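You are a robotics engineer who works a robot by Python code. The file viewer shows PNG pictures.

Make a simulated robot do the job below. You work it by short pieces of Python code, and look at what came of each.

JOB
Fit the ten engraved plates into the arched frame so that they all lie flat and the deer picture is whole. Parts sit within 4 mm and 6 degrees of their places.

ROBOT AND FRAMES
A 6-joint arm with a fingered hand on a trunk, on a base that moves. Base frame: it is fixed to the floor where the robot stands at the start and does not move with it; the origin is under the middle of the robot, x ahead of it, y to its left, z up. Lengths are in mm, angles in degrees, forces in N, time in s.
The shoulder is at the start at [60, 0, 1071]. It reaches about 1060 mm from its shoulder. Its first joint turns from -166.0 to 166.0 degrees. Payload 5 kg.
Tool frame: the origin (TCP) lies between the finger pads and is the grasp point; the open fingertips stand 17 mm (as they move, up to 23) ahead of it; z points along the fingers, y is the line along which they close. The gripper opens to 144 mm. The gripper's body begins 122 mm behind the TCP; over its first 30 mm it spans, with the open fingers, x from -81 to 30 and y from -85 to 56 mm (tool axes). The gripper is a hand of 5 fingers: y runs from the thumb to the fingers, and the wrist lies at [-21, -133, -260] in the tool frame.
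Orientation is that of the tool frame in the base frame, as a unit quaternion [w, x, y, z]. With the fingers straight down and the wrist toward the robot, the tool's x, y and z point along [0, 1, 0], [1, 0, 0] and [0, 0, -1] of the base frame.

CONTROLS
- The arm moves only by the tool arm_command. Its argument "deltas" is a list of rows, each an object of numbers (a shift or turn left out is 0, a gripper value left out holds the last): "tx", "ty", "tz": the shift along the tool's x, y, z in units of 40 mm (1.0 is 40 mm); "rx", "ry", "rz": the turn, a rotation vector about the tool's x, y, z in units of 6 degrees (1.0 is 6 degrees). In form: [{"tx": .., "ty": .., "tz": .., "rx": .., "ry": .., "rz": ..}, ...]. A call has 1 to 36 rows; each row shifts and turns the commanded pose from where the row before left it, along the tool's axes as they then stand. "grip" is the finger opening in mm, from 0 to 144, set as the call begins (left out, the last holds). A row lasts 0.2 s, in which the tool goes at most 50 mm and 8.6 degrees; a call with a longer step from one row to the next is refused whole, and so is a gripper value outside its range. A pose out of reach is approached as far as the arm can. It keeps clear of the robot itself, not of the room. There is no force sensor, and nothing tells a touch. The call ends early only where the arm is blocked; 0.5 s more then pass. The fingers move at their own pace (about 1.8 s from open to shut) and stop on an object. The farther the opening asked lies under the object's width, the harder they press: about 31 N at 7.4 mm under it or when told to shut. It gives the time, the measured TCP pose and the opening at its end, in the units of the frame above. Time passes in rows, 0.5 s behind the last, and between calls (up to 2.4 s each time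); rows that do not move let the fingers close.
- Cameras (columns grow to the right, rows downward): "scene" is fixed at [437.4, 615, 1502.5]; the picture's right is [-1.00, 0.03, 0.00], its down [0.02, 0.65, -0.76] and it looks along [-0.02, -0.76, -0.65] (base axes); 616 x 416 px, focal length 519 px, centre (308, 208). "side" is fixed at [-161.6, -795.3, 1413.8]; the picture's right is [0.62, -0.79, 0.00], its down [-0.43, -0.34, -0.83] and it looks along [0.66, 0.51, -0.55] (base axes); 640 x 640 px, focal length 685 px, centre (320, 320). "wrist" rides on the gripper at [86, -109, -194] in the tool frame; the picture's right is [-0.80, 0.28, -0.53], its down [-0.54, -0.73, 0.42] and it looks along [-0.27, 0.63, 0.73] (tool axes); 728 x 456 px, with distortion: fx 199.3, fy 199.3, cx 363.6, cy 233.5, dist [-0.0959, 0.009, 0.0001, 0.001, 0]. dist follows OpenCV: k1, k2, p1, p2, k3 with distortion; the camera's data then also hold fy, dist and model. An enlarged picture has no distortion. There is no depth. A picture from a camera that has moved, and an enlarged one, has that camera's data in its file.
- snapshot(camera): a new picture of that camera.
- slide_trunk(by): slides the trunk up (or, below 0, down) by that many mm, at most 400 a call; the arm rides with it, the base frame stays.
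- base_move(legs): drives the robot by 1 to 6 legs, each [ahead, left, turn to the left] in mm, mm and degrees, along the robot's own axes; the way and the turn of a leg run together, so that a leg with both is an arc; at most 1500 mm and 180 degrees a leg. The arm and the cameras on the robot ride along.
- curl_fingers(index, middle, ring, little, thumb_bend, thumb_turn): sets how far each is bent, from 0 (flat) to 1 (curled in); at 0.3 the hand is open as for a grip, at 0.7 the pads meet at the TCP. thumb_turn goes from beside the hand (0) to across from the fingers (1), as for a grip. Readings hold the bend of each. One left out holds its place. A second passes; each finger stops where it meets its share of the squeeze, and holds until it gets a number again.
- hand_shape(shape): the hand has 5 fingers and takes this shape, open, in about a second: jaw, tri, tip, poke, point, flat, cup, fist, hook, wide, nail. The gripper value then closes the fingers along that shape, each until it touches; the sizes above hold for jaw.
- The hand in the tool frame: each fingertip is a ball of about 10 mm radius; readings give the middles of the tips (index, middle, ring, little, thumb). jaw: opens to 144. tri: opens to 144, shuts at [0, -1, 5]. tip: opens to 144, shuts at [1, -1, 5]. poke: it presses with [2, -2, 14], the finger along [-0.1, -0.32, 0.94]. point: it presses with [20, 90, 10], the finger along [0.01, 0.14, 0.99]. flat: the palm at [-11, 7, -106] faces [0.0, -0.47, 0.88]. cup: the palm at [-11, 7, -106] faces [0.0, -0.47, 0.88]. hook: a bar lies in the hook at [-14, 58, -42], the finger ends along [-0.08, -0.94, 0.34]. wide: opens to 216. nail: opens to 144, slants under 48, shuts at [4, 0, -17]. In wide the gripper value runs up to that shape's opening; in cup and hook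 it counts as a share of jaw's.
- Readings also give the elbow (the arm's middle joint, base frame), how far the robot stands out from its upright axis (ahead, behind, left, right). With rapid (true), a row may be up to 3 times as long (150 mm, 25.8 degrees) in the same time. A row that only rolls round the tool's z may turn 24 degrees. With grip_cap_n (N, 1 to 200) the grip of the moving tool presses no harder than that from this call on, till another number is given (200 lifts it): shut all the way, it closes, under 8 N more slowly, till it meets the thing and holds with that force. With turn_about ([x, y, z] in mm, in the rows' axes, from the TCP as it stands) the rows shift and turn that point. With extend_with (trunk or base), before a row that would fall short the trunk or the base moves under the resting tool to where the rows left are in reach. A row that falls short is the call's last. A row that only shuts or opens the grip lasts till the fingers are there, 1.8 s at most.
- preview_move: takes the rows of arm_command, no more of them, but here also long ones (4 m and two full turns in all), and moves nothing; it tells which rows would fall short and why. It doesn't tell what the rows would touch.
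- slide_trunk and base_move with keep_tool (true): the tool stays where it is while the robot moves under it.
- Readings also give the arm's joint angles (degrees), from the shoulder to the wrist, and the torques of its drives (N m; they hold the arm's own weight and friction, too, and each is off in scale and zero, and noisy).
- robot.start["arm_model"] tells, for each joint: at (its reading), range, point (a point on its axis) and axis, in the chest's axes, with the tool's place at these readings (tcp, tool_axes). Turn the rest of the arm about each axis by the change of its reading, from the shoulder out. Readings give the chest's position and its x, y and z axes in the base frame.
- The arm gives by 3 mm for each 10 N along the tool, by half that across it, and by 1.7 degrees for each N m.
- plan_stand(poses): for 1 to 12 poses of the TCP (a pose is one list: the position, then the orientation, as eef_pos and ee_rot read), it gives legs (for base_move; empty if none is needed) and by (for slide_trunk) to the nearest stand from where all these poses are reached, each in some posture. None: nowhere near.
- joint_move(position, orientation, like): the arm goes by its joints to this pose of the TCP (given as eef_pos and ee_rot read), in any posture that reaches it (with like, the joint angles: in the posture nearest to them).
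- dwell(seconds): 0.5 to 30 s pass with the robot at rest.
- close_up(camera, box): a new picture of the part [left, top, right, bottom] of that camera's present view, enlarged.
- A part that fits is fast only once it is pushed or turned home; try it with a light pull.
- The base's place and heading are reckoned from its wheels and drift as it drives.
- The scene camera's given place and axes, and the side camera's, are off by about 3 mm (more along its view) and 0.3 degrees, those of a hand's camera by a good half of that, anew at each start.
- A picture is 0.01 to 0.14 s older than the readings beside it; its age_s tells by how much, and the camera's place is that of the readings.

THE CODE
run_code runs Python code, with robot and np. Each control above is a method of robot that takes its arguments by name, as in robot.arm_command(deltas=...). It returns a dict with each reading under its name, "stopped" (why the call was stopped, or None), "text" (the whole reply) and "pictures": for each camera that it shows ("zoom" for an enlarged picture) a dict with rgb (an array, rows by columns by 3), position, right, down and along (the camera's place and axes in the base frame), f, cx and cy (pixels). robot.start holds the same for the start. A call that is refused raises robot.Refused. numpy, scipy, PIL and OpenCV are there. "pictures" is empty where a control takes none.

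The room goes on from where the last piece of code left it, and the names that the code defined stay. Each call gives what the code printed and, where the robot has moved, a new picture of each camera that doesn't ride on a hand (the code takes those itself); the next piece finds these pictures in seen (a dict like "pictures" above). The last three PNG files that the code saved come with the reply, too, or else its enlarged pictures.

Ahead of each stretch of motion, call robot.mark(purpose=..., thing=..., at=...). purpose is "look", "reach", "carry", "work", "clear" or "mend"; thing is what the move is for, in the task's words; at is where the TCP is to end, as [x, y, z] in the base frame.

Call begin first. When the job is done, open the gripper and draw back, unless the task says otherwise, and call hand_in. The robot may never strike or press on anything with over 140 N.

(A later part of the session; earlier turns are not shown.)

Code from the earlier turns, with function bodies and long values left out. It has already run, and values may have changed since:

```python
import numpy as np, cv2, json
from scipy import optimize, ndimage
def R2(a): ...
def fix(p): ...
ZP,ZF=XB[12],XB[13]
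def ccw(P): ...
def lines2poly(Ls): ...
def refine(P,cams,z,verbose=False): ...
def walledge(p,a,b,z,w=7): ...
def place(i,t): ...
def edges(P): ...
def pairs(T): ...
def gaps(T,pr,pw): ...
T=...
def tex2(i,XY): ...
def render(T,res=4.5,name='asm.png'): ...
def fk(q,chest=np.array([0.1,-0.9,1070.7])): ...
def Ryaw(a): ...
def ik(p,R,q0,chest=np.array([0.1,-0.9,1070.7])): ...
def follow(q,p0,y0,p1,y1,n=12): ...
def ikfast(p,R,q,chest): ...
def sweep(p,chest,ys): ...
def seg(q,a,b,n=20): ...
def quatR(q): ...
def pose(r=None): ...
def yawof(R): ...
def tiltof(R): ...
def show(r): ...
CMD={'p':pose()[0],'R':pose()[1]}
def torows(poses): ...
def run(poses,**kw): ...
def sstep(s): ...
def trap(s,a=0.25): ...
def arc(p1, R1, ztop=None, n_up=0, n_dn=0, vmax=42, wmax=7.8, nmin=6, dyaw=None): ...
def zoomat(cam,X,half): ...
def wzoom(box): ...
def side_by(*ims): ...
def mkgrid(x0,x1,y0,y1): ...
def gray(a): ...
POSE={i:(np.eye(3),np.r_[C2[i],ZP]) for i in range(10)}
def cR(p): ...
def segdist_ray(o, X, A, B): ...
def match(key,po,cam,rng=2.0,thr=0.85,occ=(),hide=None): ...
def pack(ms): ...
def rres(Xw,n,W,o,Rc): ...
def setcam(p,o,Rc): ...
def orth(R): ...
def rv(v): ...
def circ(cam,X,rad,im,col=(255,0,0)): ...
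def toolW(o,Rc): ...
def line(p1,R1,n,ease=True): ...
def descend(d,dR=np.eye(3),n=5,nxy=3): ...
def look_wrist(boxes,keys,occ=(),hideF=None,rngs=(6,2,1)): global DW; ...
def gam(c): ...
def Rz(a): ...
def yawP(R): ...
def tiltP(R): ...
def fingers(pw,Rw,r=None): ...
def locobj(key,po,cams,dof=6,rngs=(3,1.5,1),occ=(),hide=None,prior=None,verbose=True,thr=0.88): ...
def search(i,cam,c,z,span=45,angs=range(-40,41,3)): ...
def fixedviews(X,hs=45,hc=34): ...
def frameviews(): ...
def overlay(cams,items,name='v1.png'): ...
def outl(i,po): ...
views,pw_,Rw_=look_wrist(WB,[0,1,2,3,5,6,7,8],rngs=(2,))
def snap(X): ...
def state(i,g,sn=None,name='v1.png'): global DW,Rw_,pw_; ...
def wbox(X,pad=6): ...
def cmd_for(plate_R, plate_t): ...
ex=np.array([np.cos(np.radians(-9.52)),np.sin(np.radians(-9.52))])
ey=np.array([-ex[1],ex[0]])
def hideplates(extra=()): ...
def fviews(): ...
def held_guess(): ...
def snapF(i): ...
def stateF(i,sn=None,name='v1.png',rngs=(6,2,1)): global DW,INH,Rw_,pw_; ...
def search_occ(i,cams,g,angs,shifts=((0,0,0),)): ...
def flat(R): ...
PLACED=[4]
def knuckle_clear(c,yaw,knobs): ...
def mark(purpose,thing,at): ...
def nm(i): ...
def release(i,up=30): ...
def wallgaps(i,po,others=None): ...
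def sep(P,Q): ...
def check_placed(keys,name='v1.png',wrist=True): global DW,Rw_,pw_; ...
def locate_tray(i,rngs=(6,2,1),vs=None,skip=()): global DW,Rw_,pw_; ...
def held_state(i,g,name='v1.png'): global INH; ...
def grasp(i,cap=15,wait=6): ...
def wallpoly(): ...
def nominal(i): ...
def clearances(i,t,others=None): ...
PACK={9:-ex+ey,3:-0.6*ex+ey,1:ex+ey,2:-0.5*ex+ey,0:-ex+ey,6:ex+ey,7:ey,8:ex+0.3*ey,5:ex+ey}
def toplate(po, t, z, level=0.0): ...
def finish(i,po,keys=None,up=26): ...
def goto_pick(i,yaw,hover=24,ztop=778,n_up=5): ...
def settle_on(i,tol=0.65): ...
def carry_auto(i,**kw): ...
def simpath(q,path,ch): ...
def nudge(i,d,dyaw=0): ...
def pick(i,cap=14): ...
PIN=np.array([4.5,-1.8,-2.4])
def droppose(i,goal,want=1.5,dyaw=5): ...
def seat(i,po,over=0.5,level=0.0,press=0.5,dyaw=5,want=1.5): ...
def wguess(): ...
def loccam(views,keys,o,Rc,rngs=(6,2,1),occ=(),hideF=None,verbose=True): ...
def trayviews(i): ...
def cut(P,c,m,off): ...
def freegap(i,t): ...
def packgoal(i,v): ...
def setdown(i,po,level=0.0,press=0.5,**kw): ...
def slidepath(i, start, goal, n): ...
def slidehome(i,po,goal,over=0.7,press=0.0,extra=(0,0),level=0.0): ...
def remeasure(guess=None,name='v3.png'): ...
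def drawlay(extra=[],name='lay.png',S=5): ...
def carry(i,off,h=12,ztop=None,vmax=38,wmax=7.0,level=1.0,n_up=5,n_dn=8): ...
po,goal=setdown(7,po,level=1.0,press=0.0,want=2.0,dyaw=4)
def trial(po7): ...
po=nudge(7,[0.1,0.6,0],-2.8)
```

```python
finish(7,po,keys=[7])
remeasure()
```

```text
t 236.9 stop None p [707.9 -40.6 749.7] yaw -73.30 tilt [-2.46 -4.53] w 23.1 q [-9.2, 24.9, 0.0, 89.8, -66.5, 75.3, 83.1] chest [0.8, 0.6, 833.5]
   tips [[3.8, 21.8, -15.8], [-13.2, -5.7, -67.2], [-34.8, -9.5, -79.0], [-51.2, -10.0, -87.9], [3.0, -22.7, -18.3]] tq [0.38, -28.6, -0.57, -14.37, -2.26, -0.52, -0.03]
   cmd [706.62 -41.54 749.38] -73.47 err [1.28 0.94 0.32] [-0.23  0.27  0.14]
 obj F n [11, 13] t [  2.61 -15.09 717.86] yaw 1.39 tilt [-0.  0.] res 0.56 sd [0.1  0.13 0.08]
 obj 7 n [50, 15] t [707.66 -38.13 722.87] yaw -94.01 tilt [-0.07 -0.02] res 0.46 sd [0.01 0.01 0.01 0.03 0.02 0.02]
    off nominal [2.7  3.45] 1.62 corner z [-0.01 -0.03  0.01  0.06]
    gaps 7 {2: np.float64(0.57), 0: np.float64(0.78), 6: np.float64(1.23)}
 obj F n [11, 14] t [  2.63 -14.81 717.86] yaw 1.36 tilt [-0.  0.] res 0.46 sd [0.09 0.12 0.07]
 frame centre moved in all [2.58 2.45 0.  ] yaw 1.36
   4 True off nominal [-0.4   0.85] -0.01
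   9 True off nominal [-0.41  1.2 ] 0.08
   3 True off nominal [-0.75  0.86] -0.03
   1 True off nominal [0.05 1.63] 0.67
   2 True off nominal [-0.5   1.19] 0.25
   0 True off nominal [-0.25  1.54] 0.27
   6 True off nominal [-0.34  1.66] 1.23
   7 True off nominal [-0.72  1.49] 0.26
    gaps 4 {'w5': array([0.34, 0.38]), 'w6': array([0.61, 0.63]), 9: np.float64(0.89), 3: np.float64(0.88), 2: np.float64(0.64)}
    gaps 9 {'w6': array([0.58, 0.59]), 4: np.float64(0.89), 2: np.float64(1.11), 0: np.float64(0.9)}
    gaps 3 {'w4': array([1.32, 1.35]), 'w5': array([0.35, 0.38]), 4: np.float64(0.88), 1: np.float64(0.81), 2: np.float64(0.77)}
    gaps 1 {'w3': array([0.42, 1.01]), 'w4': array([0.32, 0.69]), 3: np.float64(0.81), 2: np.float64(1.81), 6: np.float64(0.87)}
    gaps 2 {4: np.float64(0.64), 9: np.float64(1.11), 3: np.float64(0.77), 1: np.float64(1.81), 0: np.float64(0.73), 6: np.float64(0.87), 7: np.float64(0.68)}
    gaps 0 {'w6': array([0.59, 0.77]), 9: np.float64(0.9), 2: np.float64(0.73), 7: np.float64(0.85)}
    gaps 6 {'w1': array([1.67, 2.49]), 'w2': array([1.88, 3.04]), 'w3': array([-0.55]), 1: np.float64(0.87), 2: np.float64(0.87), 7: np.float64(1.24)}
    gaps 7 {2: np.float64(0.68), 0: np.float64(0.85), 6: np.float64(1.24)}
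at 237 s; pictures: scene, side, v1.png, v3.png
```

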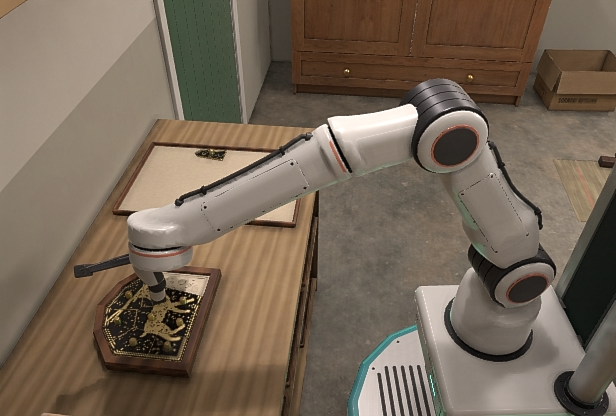

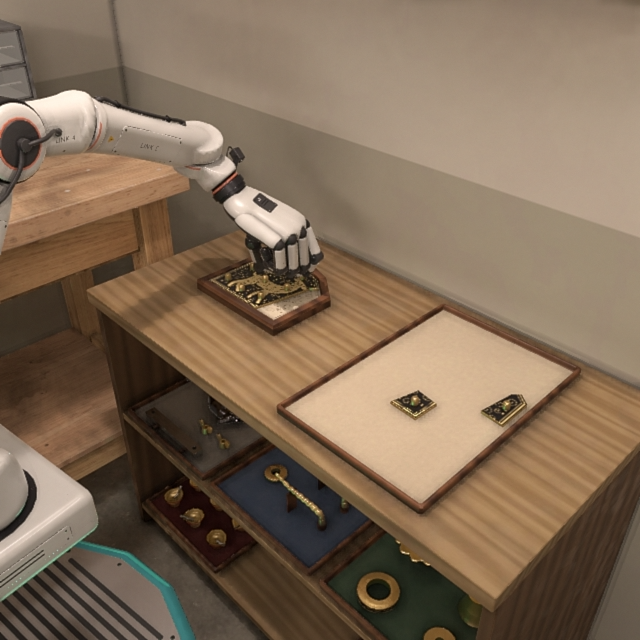

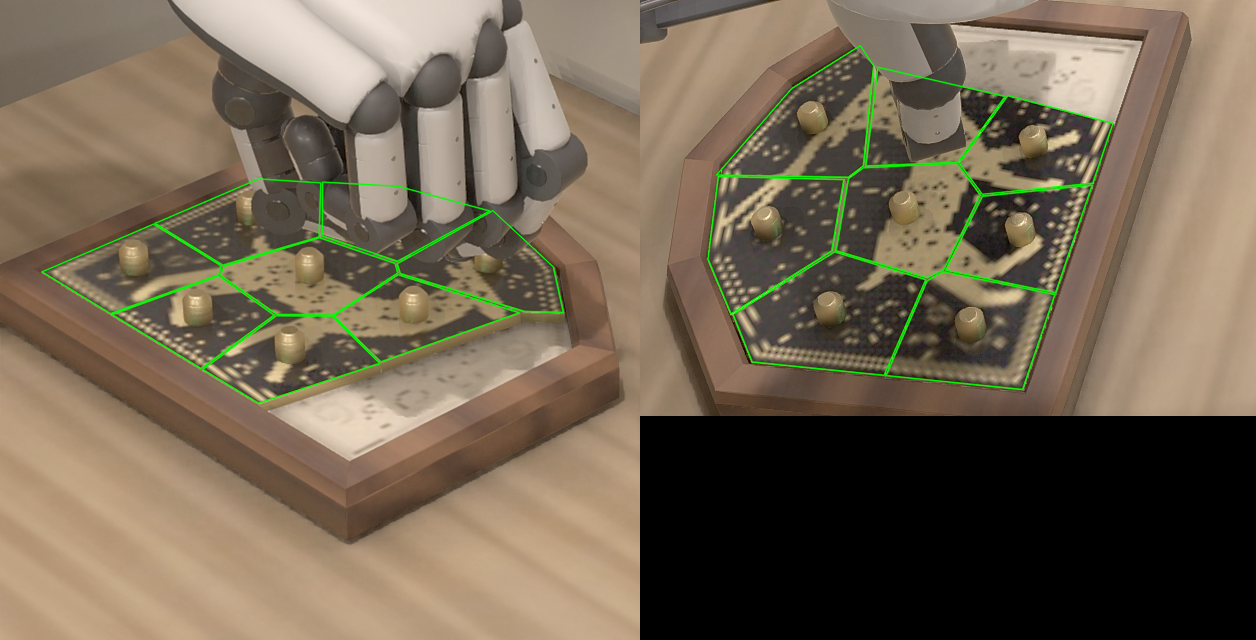

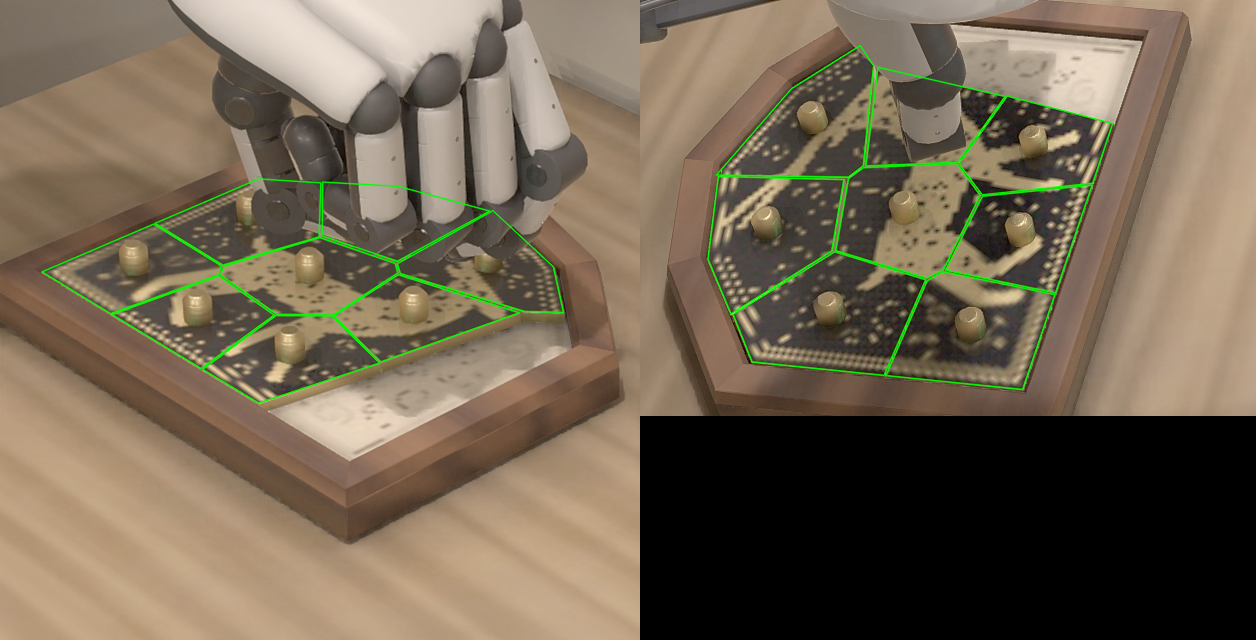

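```python
ok=goto_pick(8,-15,ztop=775)
if ok and np.linalg.norm((Rw_.T@(POSE[8][1]-pw_))[:2]-PIN[:2])<5: po=pick(8)
```

```text
23 every row is in reach
t 242.6 stop None p [ 656.9 -529.1  733.7] yaw -15.11 tilt [-0.02 -0.16] w 23.1 q [48.0, 46.2, 0.0, 56.9, 11.5, 55.6, -60.4] chest [0.5, -1.3, 833.5]
   tips [[3.8, 21.8, -15.8], [-13.2, -5.7, -67.2], [-34.8, -9.5, -79.0], [-51.2, -10.0, -87.9], [3.0, -22.7, -18.3]] tq [-0.44, -37.31, -0.61, -16.61, 1.32, -0.82, -0.03]
   cmd [ 658.66 -530.14  733.49] -15.00 err [-1.76  1.04  0.21] [-0.02 -0.16 -0.11]
 obj 8 n [43, 48] t [ 655.85 -525.12  711.89] yaw 0.00 tilt [-0.  0.] res 0.42 sd [0.01 0.   0.01]
  moved by [-0.04  0.01  0.  ]
 cam n 83 {5: 47, 8: 36} res 0.44 sd [0.14 0.15 0.05]
 tcpW [ 654.6  -529.23  734.11] -15.39 [0.04 0.01] W-cmd [-4.06  0.91  0.61]
  foot in tool [ 4.29  0.12 22.22]
t 244.2 stop None p [ 660.4 -530.7  711.2] yaw -15.11 tilt [ 0.07 -0.09] w 23.1 q [48.0, 47.6, 0.0, 57.5, 13.0, 53.3, -61.0] chest [0.6, -1.3, 833.5]
   tips [[3.8, 21.8, -15.8], [-13.2, -5.7, -67.2], [-34.8, -9.5, -79.0], [-51.2, -10.0, -87.9], [3.0, -22.7, -18.3]] tq [0.23, -37.82, -0.6, -16.07, 1.43, -0.83, -0.07]
   cmd [ 660.45 -530.84  708.88] -15.00 err [-0.05  0.14  2.32] [ 0.07 -0.09 -0.11]
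 cam n 65 {5: 42, 8: 23} res 0.42 sd [0.14 0.13 0.05]
 tcpW [ 657.26 -531.11  711.57] -15.38 [0.13 0.02] W-cmd [-3.2  -0.27  2.69]
  foot in tool [ 5.4  -2.94 -0.31]
t 245.1 stop None p [ 660.7 -530.   708.2] yaw -15.11 tilt [ 0.07 -0.09] w 23.1 q [47.9, 47.5, 0.0, 58.0, 13.3, 52.9, -61.0] chest [0.6, -1.3, 833.5]
   tips [[3.8, 21.8, -15.8], [-13.2, -5.7, -67.2], [-34.8, -9.5, -79.0], [-51.2, -10.0, -87.9], [3.0, -22.7, -18.3]] tq [0.2, -37.82, -0.63, -16.33, 1.52, -0.96, -0.06]
   cmd [ 659.98 -529.96  707.42] -15.00 err [ 0.72 -0.04  0.78] [ 0.07 -0.09 -0.11]
 cam n 59 {5: 42, 8: 17} res 0.36 sd [0.15 0.13 0.05]
 tcpW [ 657.4  -529.82  708.87] -15.35 [0.15 0.03] W-cmd [-2.58  0.14  1.45]
  foot in tool [ 4.13 -2.75 -3.01]
t 247.3 stop None p [ 659.4 -530.2  710.2] yaw -15.11 tilt [-0.02 -0.16] w 4.2 q [48.0, 47.5, 0.0, 57.9, 13.3, 53.0, -61.0] chest [0.4, -1.2, 833.6]
   tips [[4.7, 10.0, -15.5], [-12.4, -3.8, -82.3], [-35.8, -6.8, -91.2], [-51.5, -7.5, -98.3], [3.2, -15.6, -17.8]] tq [-0.84, -35.14, -0.4, -15.37, 1.4, -0.8, 0.0]
   cmd [ 659.98 -529.96  707.42] -15.00 err [-0.58 -0.24  2.78] [-0.02 -0.16 -0.11]
 cam n 58 {5: 42, 8: 16} res 0.80 sd [0.2  0.22 0.08]
 tcpW [ 657.15 -530.05  711.66] -15.22 [-0.3  -0.11] W-cmd [-2.83 -0.09  4.24]
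 obj 8 n [18, 14, 9] t [ 655.12 -524.86  711.88] yaw 0.27 tilt [-0.01 -0.  ] res 0.50 sd [0.02 0.02 0.01 0.1  0.04 0.04]
  in hand [ 4.47 -3.32 -0.25] yaw rel 15.48
t 249.2 stop None p [ 659.2 -529.1  734.1] yaw -15.11 tilt [-0.09 -0.07] w 2.8 q [47.9, 46.3, 0.0, 56.4, 11.2, 55.8, -60.1] chest [0.6, -1.4, 833.5]
   tips [[4.6, 9.7, -15.3], [-11.5, -2.5, -84.3], [-35.6, -5.8, -92.7], [-53.3, -7.1, -100.2], [2.8, -15.4, -18.2]] tq [0.19, -38.08, -0.85, -17.39, 1.62, -0.79, -0.03]
   cmd [ 659.98 -529.96  734.42] -15.00 err [-0.78  0.86 -0.32] [-0.09 -0.07 -0.11]
 cam n 47 {5: 47} res 0.32 sd [0.23 0.23 0.07]
 tcpW [ 656.65 -528.77  735.61] -15.35 [-0.07 -0.  ] W-cmd [-3.33  1.19  1.2 ]
 obj 8 n [23, 16, 12] t [ 655.57 -523.15  734.82] yaw -6.21 tilt [-1.18  3.28] res 0.54 sd [0.01 0.02 0.01 0.06 0.03 0.03]
  in hand [ 5.13 -2.53  0.79] yaw rel 9.14
at 249 s; pictures: scene, side, v1.png, v2.png
```

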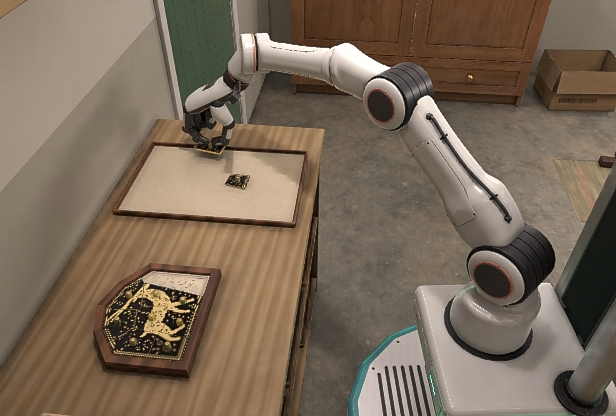

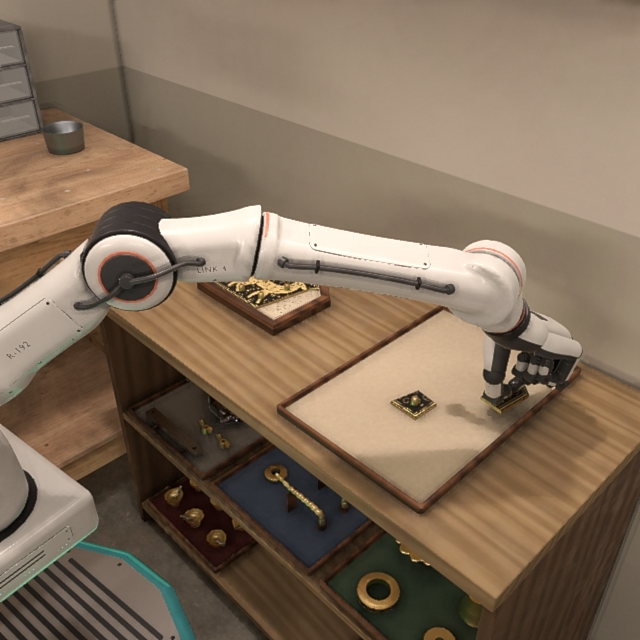

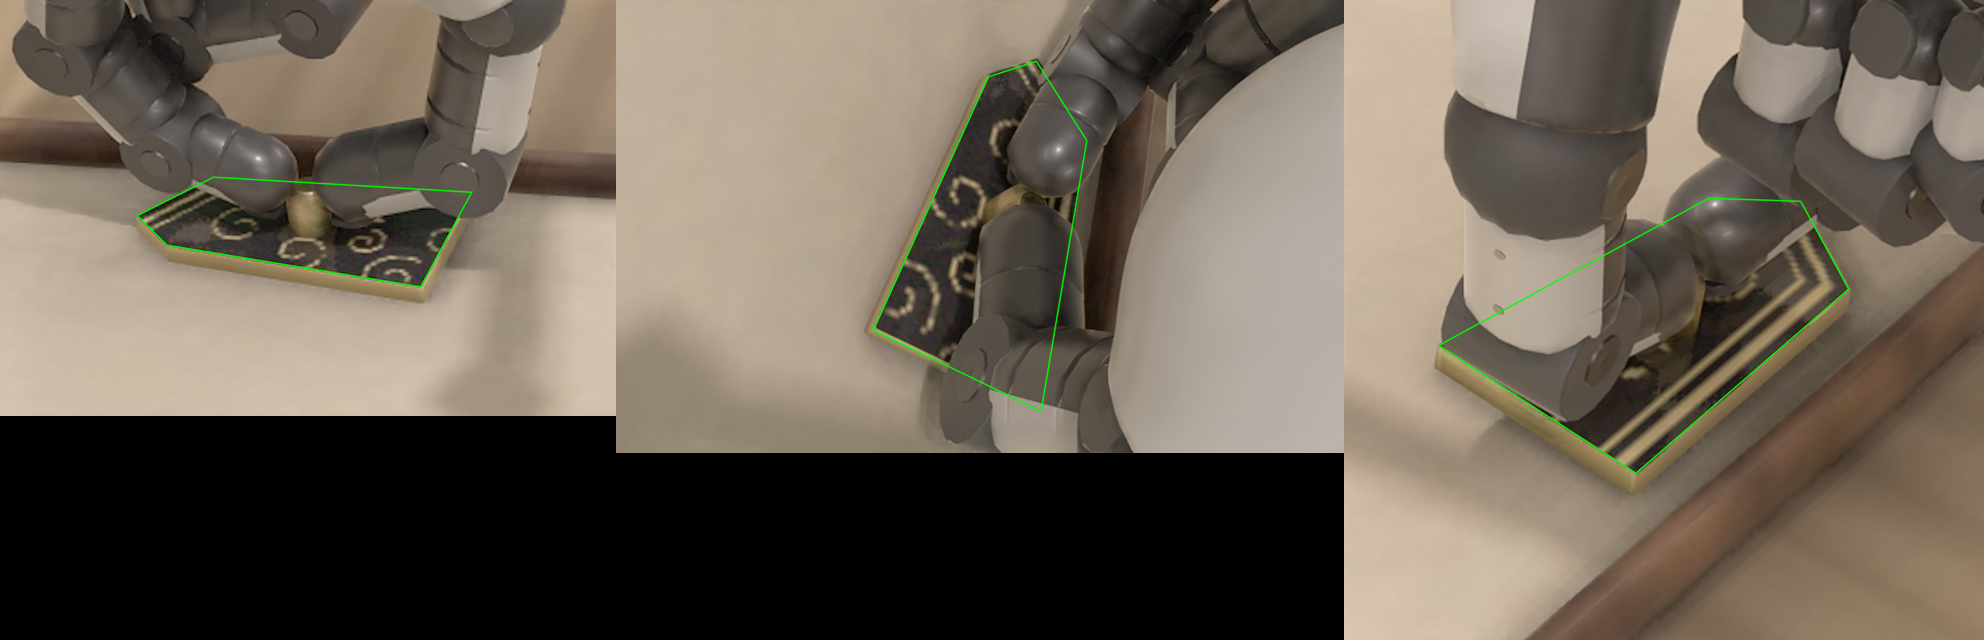

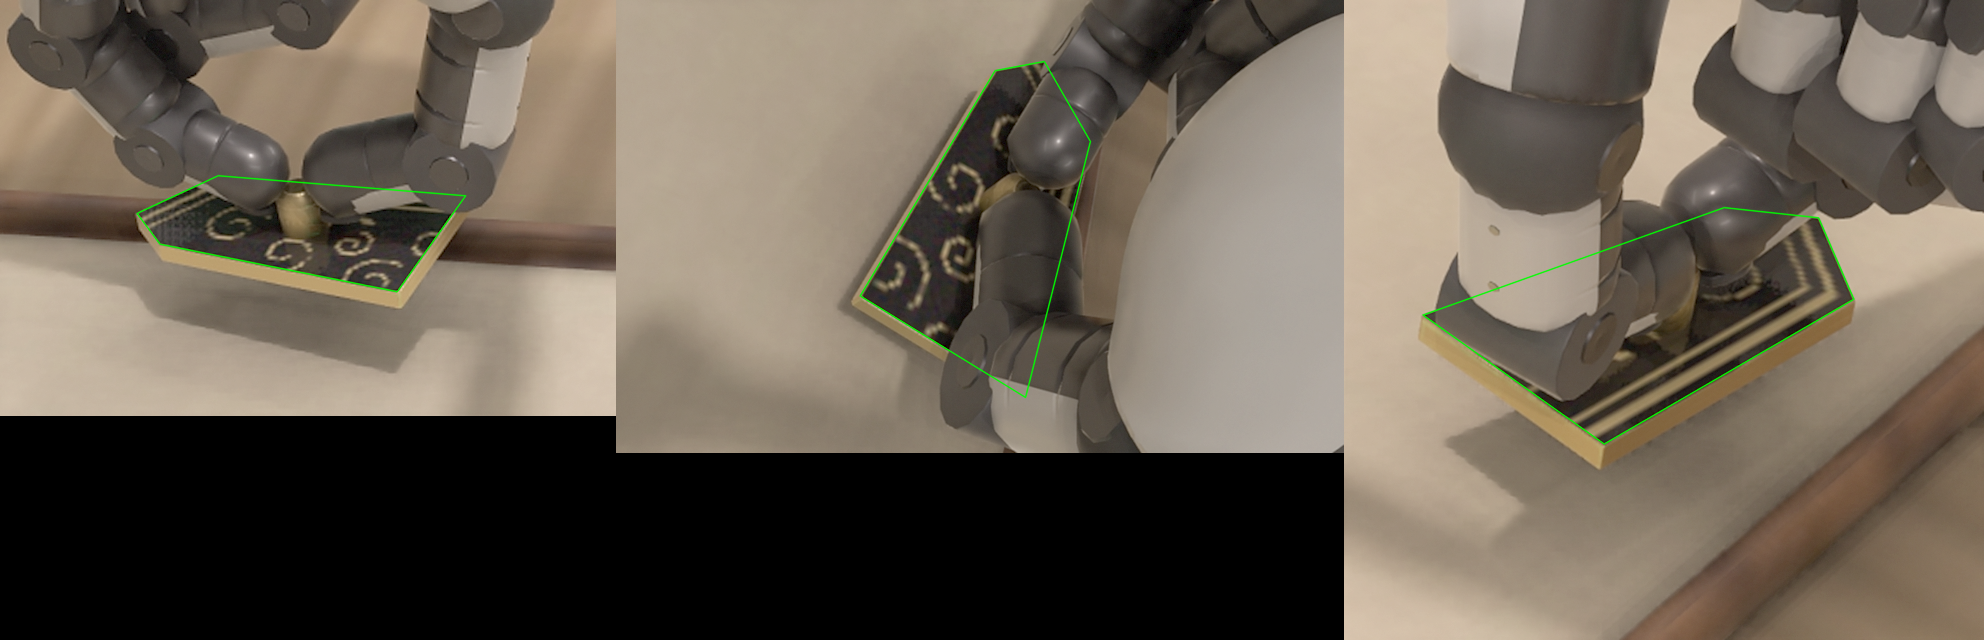

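```python
goal=packgoal(8,PACK[8]);print(goal-nominal(8),wallgaps(8,(Rz(goal[0]),np.r_[goal[1:],ZF+5])))
fy=np.radians(yawP(POSE['F'][0]));exf=R2(np.degrees(fy))@ex[:2];eyf=R2(np.degrees(fy))@ey[:2];print(exf,eyf)
for s in (10,20,30,36,42,48):
    best=max(((freegap(8,goal+np.r_[0,-s*exf+b*eyf]),b) for b in np.arange(-2,8,0.1)))
    t=goal+np.r_[0,-s*exf+best[1]*eyf]
    print(s,'%.2f b %.1f'%best,[round(freegap(8,t+[a,0,0]),2) for a in (-5,-3,3,5)])
```

```text
[0.01 1.64 0.51] {'w0': array([1.88, 1.89]), 'w1': array([0.36, 0.38]), 0: np.float64(2.59), 6: np.float64(0.78), 7: np.float64(1.38)}
[ 0.99 -0.14] [0.14 0.99]
10 1.62 b 0.1 [np.float64(-1.32), np.float64(-0.07), np.float64(-0.29), np.float64(-1.53)]
20 2.42 b 0.9 [np.float64(-0.19), np.float64(0.85), np.float64(0.51), np.float64(-0.73)]
30 3.24 b 1.8 [np.float64(0.73), np.float64(1.75), np.float64(1.41), np.float64(0.17)]
36 3.73 b 2.3 [np.float64(1.23), np.float64(2.25), np.float64(1.91), np.float64(0.67)]
42 4.22 b 2.8 [np.float64(1.73), np.float64(2.75), np.float64(2.41), np.float64(1.17)]
48 4.72 b 3.2 [np.float64(2.13), np.float64(3.15), np.float64(2.81), np.float64(1.57)]
at 249 s; pictures: none, as the robot has not moved
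```

```python
drop=goal+np.r_[-0.3,-38*exf+2.45*eyf];print(drop,freegap(8,drop))
po=carry(8,drop[1:]-T[8,1:],h=12,wmax=7,n_up=4,n_dn=7)
if po: print(outl(8,po)[:,2]-5-ZF,wallgaps(8,po),'from drop',po[1][:2]-drop[1:],'%.2f'%((yawP(po[0])-drop[0]+180)%360-180))
```

```text
[ -0.81 665.27 -72.9 ] 3.8152631889954773
22 [669.86 -77.1  736.1 ] -9.396151988689143 [ 1.49 -3.15] every row is in reach
t 254.7 stop None p [670.2 -74.9 737.4] yaw -9.38 tilt [ 1.55 -2.89] w 2.7 q [10.1, 9.9, 0.0, 112.1, 1.2, 21.2, -10.8] chest [1.1, 0.3, 832.6]
   tips [[4.6, 9.7, -15.3], [-11.5, -2.5, -84.3], [-35.6, -5.8, -92.7], [-53.3, -7.1, -100.2], [2.8, -15.4, -18.2]] tq [0.56, -23.6, -0.34, -16.52, 0.38, -2.11, -0.08]
   cmd [669.86 -77.1  736.1 ] -9.40 err [0.34 2.2  1.3 ] [0.06 0.26 0.02]
 cam n 980 {4: 94, 9: 98, 3: 117, 1: 134, 2: 166, 0: 114, 6: 142, 7: 115} res 0.61 sd [0.01 0.02 0.02]
 obj 8 n [9, 7, 13] t [666.13 -71.89 736.65] yaw -0.49 tilt [-1.47  1.28] res 0.90 sd [0.02 0.02 0.02 0.12 0.05 0.03]
 tcpW [667.7  -77.17 736.67] -9.62 [ 1.55 -2.82] W-cmd [-2.16 -0.07  0.57]
 in hand [ 4.95 -2.43  0.09] change [-0.18  0.1  -0.7 ] [ 0.66 -1.72  0.04]
[12.79 13.72 15.   13.74 12.93] {0: np.float64(3.48), 7: np.float64(3.97)} from drop [0.85 1.01] 0.31
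at 255 s; pictures: scene, side, v1.png
```

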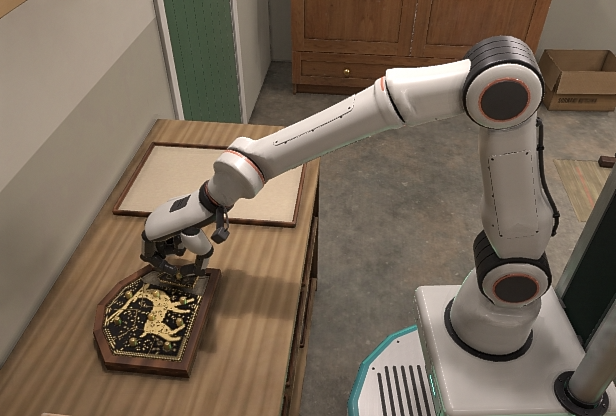

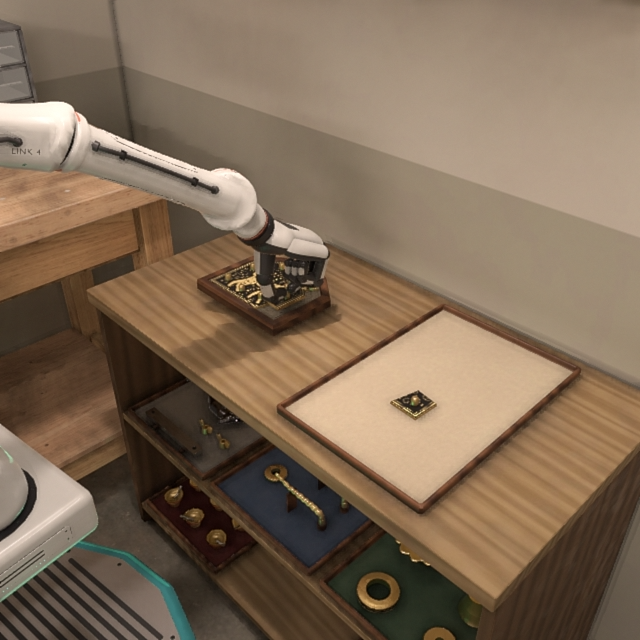

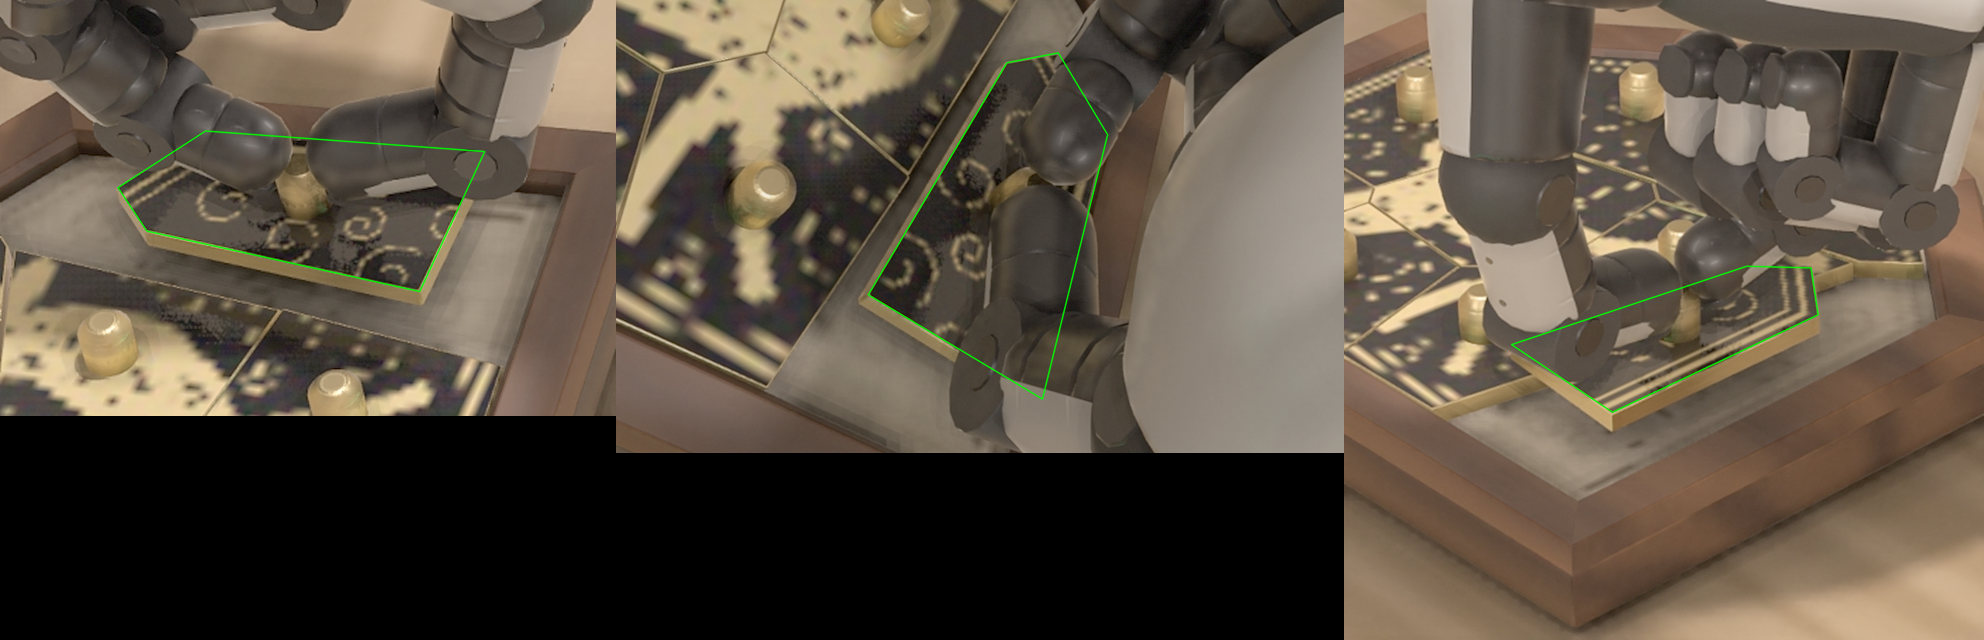

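```python
def mid8(s):
    b=max(np.arange(-2,8,0.05),key=lambda b:freegap(8,goal+np.r_[0,-s*exf+b*eyf]))
    return goal+np.r_[0,-s*exf+b*eyf]
t0=mid8(36);t1=mid8(6);print(t0,t1,freegap(8,t1))
pd,Rd=toplate(po,t0+[0,0,-0.6],ZF+5,1.0);pg,Rg=toplate(po,t1+[0,0.3,-1.1],ZF+5,1.0)
path=descend(pd-CMD['p'],Rd@CMD['R'].T,n=5,nxy=2);n=7
path+=[(pd+(pg-pd)*float(np.sin(np.pi/2*sstep(k/n)**0.85)),Rg) for k in range(1,n+1)]
mark('carry',nm(8),path[-1][0]);run(path)
po=stateF(8,rngs=(3,1))
if po: print(outl(8,po)[:,2]-5-ZF,wallgaps(8,po),'from t1',po[1][:2]-t1[1:],'off goal',po[1][:2]-goal[1:],'%.2f'%((yawP(po[0])-goal[0]+180)%360-180))
```

```text
[ -0.51 667.23 -73.38] [ -0.51 696.57 -80.06] 1.275377038383705
t 257.1 stop None p [700.5 -85.  723.3] yaw -9.55 tilt [ 2.87 -4.63] w 2.5 q [11.4, 15.0, 0.0, 108.0, 9.9, 19.0, -18.2] chest [1.1, 0.4, 832.7]
   tips [[4.6, 11.8, -14.3], [-11.5, -2.5, -84.3], [-35.6, -5.8, -92.7], [-53.3, -7.1, -100.2], [2.8, -15.4, -18.2]] tq [0.99, -25.93, -0.61, -15.14, 0.26, -2.06, -0.03]
   cmd [700.6  -86.37 722.21] -9.52 err [-0.1   1.37  1.09] [-0.09 -0.19 -0.03]
 cam n 997 {'F': 6, 4: 94, 9: 100, 3: 121, 1: 134, 2: 167, 0: 115, 6: 139, 7: 121} res 0.59 sd [0.01 0.02 0.01]
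 obj 8 n [12, 9, 12] t [696.92 -81.67 723.47] yaw -0.53 tilt [ 1.92 -0.26] res 0.31 sd [0.02 0.02 0.01 0.09 0.03 0.02]
 tcpW [698.35 -87.58 724.21] -9.67 [ 2.77 -4.38] W-cmd [-2.25 -1.21  2.  ]
 in hand [ 5.53 -2.45  0.91] change [ 0.59 -0.02  0.82] [0.37 2.13 0.24]
[ 1.03  1.43  0.   -0.02  0.62] {'w0': array([0.14, 0.15]), 'w1': array([3.5 , 3.54]), 0: np.float64(3.49), 7: np.float64(3.98)} from t1 [ 0.35 -1.61] off goal [-5.62 -0.96] -0.03
at 257 s; pictures: scene, side, v1.png
```

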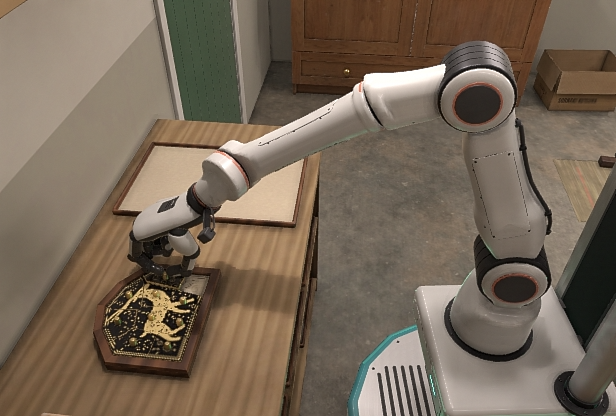

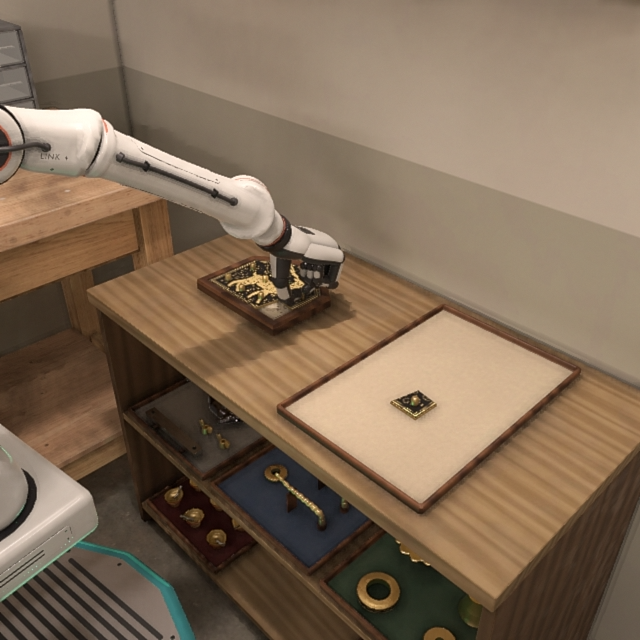

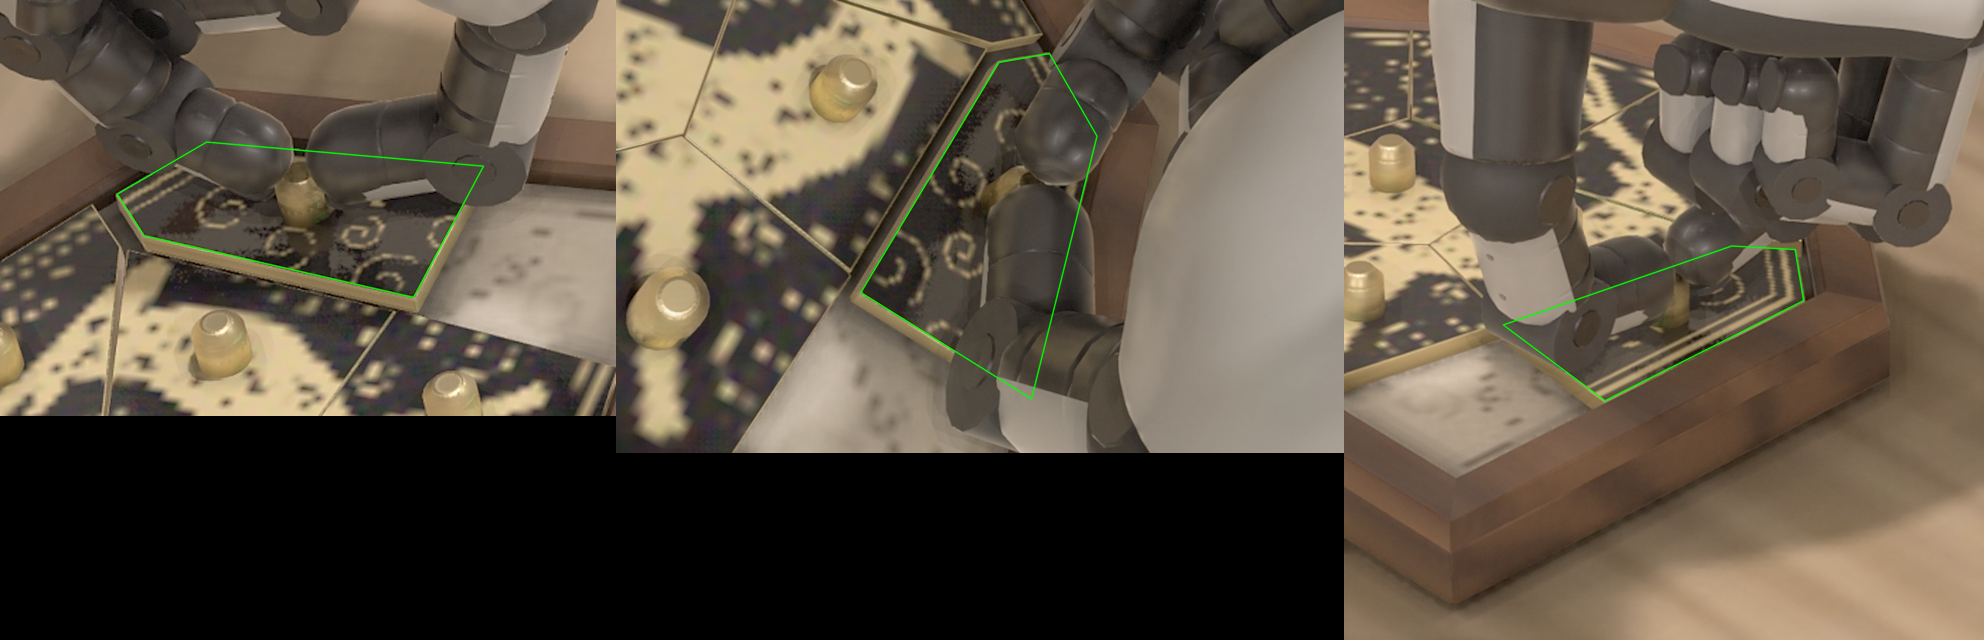

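```python
po=slidehome(8,po,goal,over=0.5,press=-0.2,extra=(0,0.2),level=1.0)
```

```text
bulge 1.0 [-0.24  0.29  0.73  1.1   0.81  0.51  0.29  0.13  0.5   0.36 -0.  ]
t 258.0 stop None p [707.4 -84.9 722.5] yaw -9.49 tilt [ 1.18 -4.41] w 2.8 q [10.3, 15.7, 0.0, 107.1, 2.9, 18.6, -11.6] chest [0.9, 0.3, 832.7]
   tips [[4.6, 11.8, -14.3], [-11.5, -2.5, -84.3], [-35.6, -5.8, -92.7], [-53.3, -7.1, -100.2], [2.8, -15.4, -18.2]] tq [0.08, -24.37, -0.91, -14.71, 0.16, -1.99, -0.01]
   cmd [706.72 -85.09 721.99] -9.37 err [0.68 0.19 0.51] [ 0.15 -0.24 -0.11]
 cam n 1008 {'F': 17, 4: 95, 9: 100, 3: 126, 1: 134, 2: 165, 0: 114, 6: 137, 7: 120} res 0.75 sd [0.02 0.03 0.02]
 obj 8 n [11, 9, 12] t [702.57 -80.51 722.87] yaw -0.87 tilt [ 0.29 -0.02] res 0.45 sd [0.02 0.02 0.01 0.09 0.03 0.03]
 tcpW [704.22 -86.51 723.48] -9.53 [ 1.14 -4.23] W-cmd [-2.51 -1.41  1.49]
 in hand [ 5.63 -2.65  0.61] change [ 0.09 -0.2  -0.3 ] [ 0.09 -0.04  0.37]
 off goal [0.03 0.21] -0.37 z [ 0.06  0.14 -0.07 -0.1  -0.01] {'w0': array([1.9 , 2.32]), 'w1': array([0.3 , 0.48]), 0: np.float64(2.65), 6: np.float64(0.73), 7: np.float64(0.94)}
at 258 s; pictures: scene, side, v1.png
```

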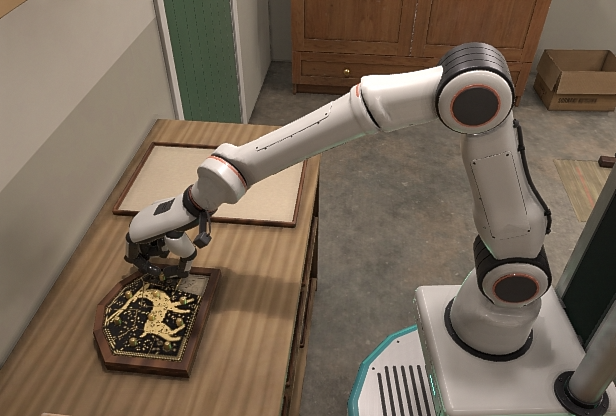

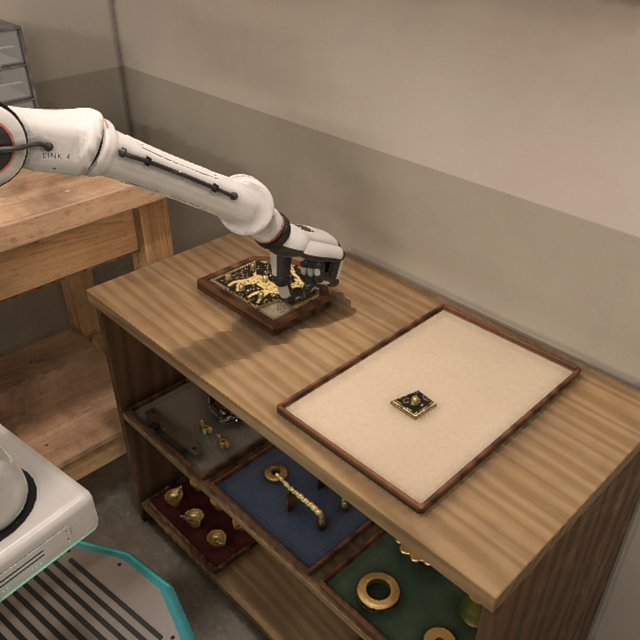

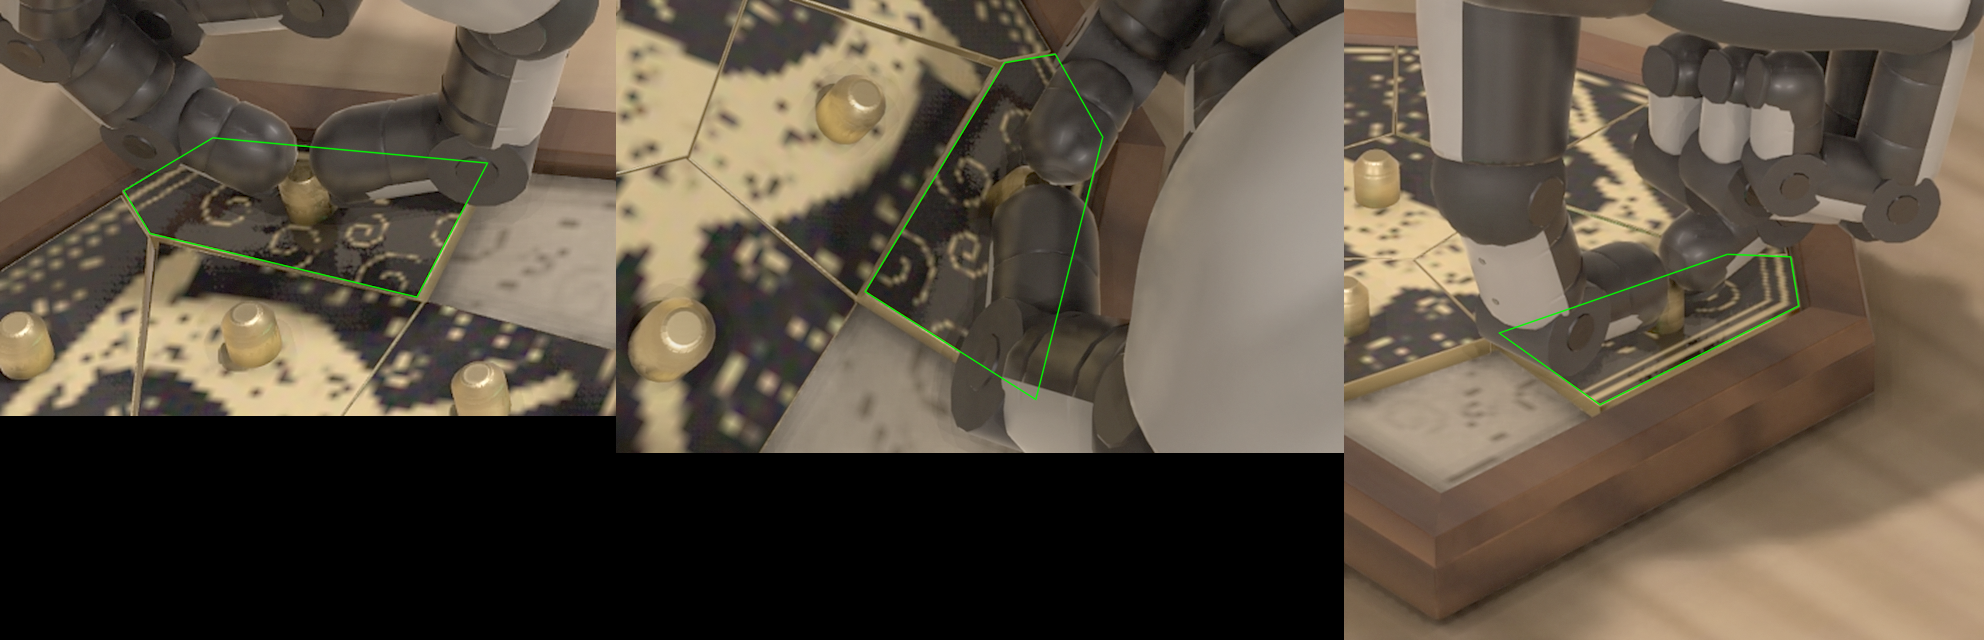

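```python
finish(8,po,keys=[8])
remeasure()
```

```text
t 260.2 stop None p [706.7 -84.5 747.2] yaw -9.40 tilt [ 1.26 -4.49] w 23.6 q [10.2, 13.9, 0.0, 105.8, 0.6, 22.1, -10.9] chest [1.1, 0.3, 832.6]
   tips [[2.8, 21.6, -15.9], [-11.5, -6.0, -68.3], [-35.0, -10.0, -78.3], [-50.3, -11.9, -87.8], [2.8, -22.8, -18.0]] tq [-0.9, -24.72, -0.5, -15.97, 0.23, -1.87, -0.06]
   cmd [706.72 -85.09 747.99] -9.37 err [-0.02  0.59 -0.79] [ 0.22 -0.32 -0.02]
 obj F n [12, 15] t [  2.74 -14.19 717.86] yaw 1.31 tilt [-0.  0.] res 0.51 sd [0.13 0.17 0.11]
 obj 8 n [48, 47] t [702.68 -80.53 722.88] yaw -0.75 tilt [0.04 0.01] res 0.50 sd [0.01 0.   0.   0.02 0.01 0.01]
    off nominal [6.19 2.47] 1.12 corner z [0.02 0.05 0.02 0.   0.01]
    gaps 8 {'w0': array([2.05, 2.27]), 'w1': array([0.38, 0.48]), 0: np.float64(2.72), 6: np.float64(0.62), 7: np.float64(1.0)}
 obj F n [11, 15] t [  2.78 -13.81 717.86] yaw 1.27 tilt [-0.  0.] res 0.44 sd [0.13 0.18 0.12]
 frame centre moved in all [2.74 2.3  0.  ] yaw 1.27
   4 True off nominal [-0.68  0.91] 0.09
   9 True off nominal [-0.64  1.22] 0.15
   3 True off nominal [-1.01  1.01] 0.09
   1 True off nominal [-0.14  1.83] 0.76
   2 True off nominal [-0.7   1.29] 0.35
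   0 True off nominal [-0.4   1.55] 0.35
   6 True off nominal [-0.01  1.8 ] 1.42
   7 True off nominal [-0.84  1.58] 0.36
   8 True off nominal [1.74 0.8 ] -0.15
    gaps 4 {'w5': array([0.31, 0.37]), 'w6': array([0.29, 0.36]), 9: np.float64(0.92), 3: np.float64(0.9), 2: np.float64(0.65)}
    gaps 9 {'w6': array([0.31, 0.4 ]), 4: np.float64(0.92), 2: np.float64(1.11), 0: np.float64(0.91)}
    gaps 3 {'w4': array([1.46, 1.48]), 'w5': array([0.22, 0.31]), 4: np.float64(0.9), 1: np.float64(0.83), 2: np.float64(0.79)}
    gaps 1 {'w3': array([0.52, 1.19]), 'w4': array([0.39, 0.81]), 3: np.float64(0.83), 2: np.float64(1.83), 6: np.float64(0.84)}
    gaps 2 {4: np.float64(0.65), 9: np.float64(1.11), 3: np.float64(0.79), 1: np.float64(1.83), 0: np.float64(0.74), 6: np.float64(1.21), 7: np.float64(0.69)}
    gaps 0 {'w6': array([0.43, 0.65]), 9: np.float64(0.91), 2: np.float64(0.74), 7: np.float64(0.84), 8: np.float64(2.72)}
    gaps 6 {'w1': array([1.41, 2.36]), 'w2': array([1.6 , 2.95]), 'w3': array([-0.81]), 1: np.float64(0.84), 2: np.float64(1.21), 7: np.float64(1.63), 8: np.float64(0.97)}
    gaps 7 {2: np.float64(0.69), 0: np.float64(0.84), 6: np.float64(1.63), 8: np.float64(0.97)}
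    gaps 8 {'w0': array([2.11, 2.28]), 'w1': array([0.43, 0.51]), 0: np.float64(2.72), 6: np.float64(0.97), 7: np.float64(0.97)}
at 260 s; pictures: scene, side, v1.png, v3.png
```

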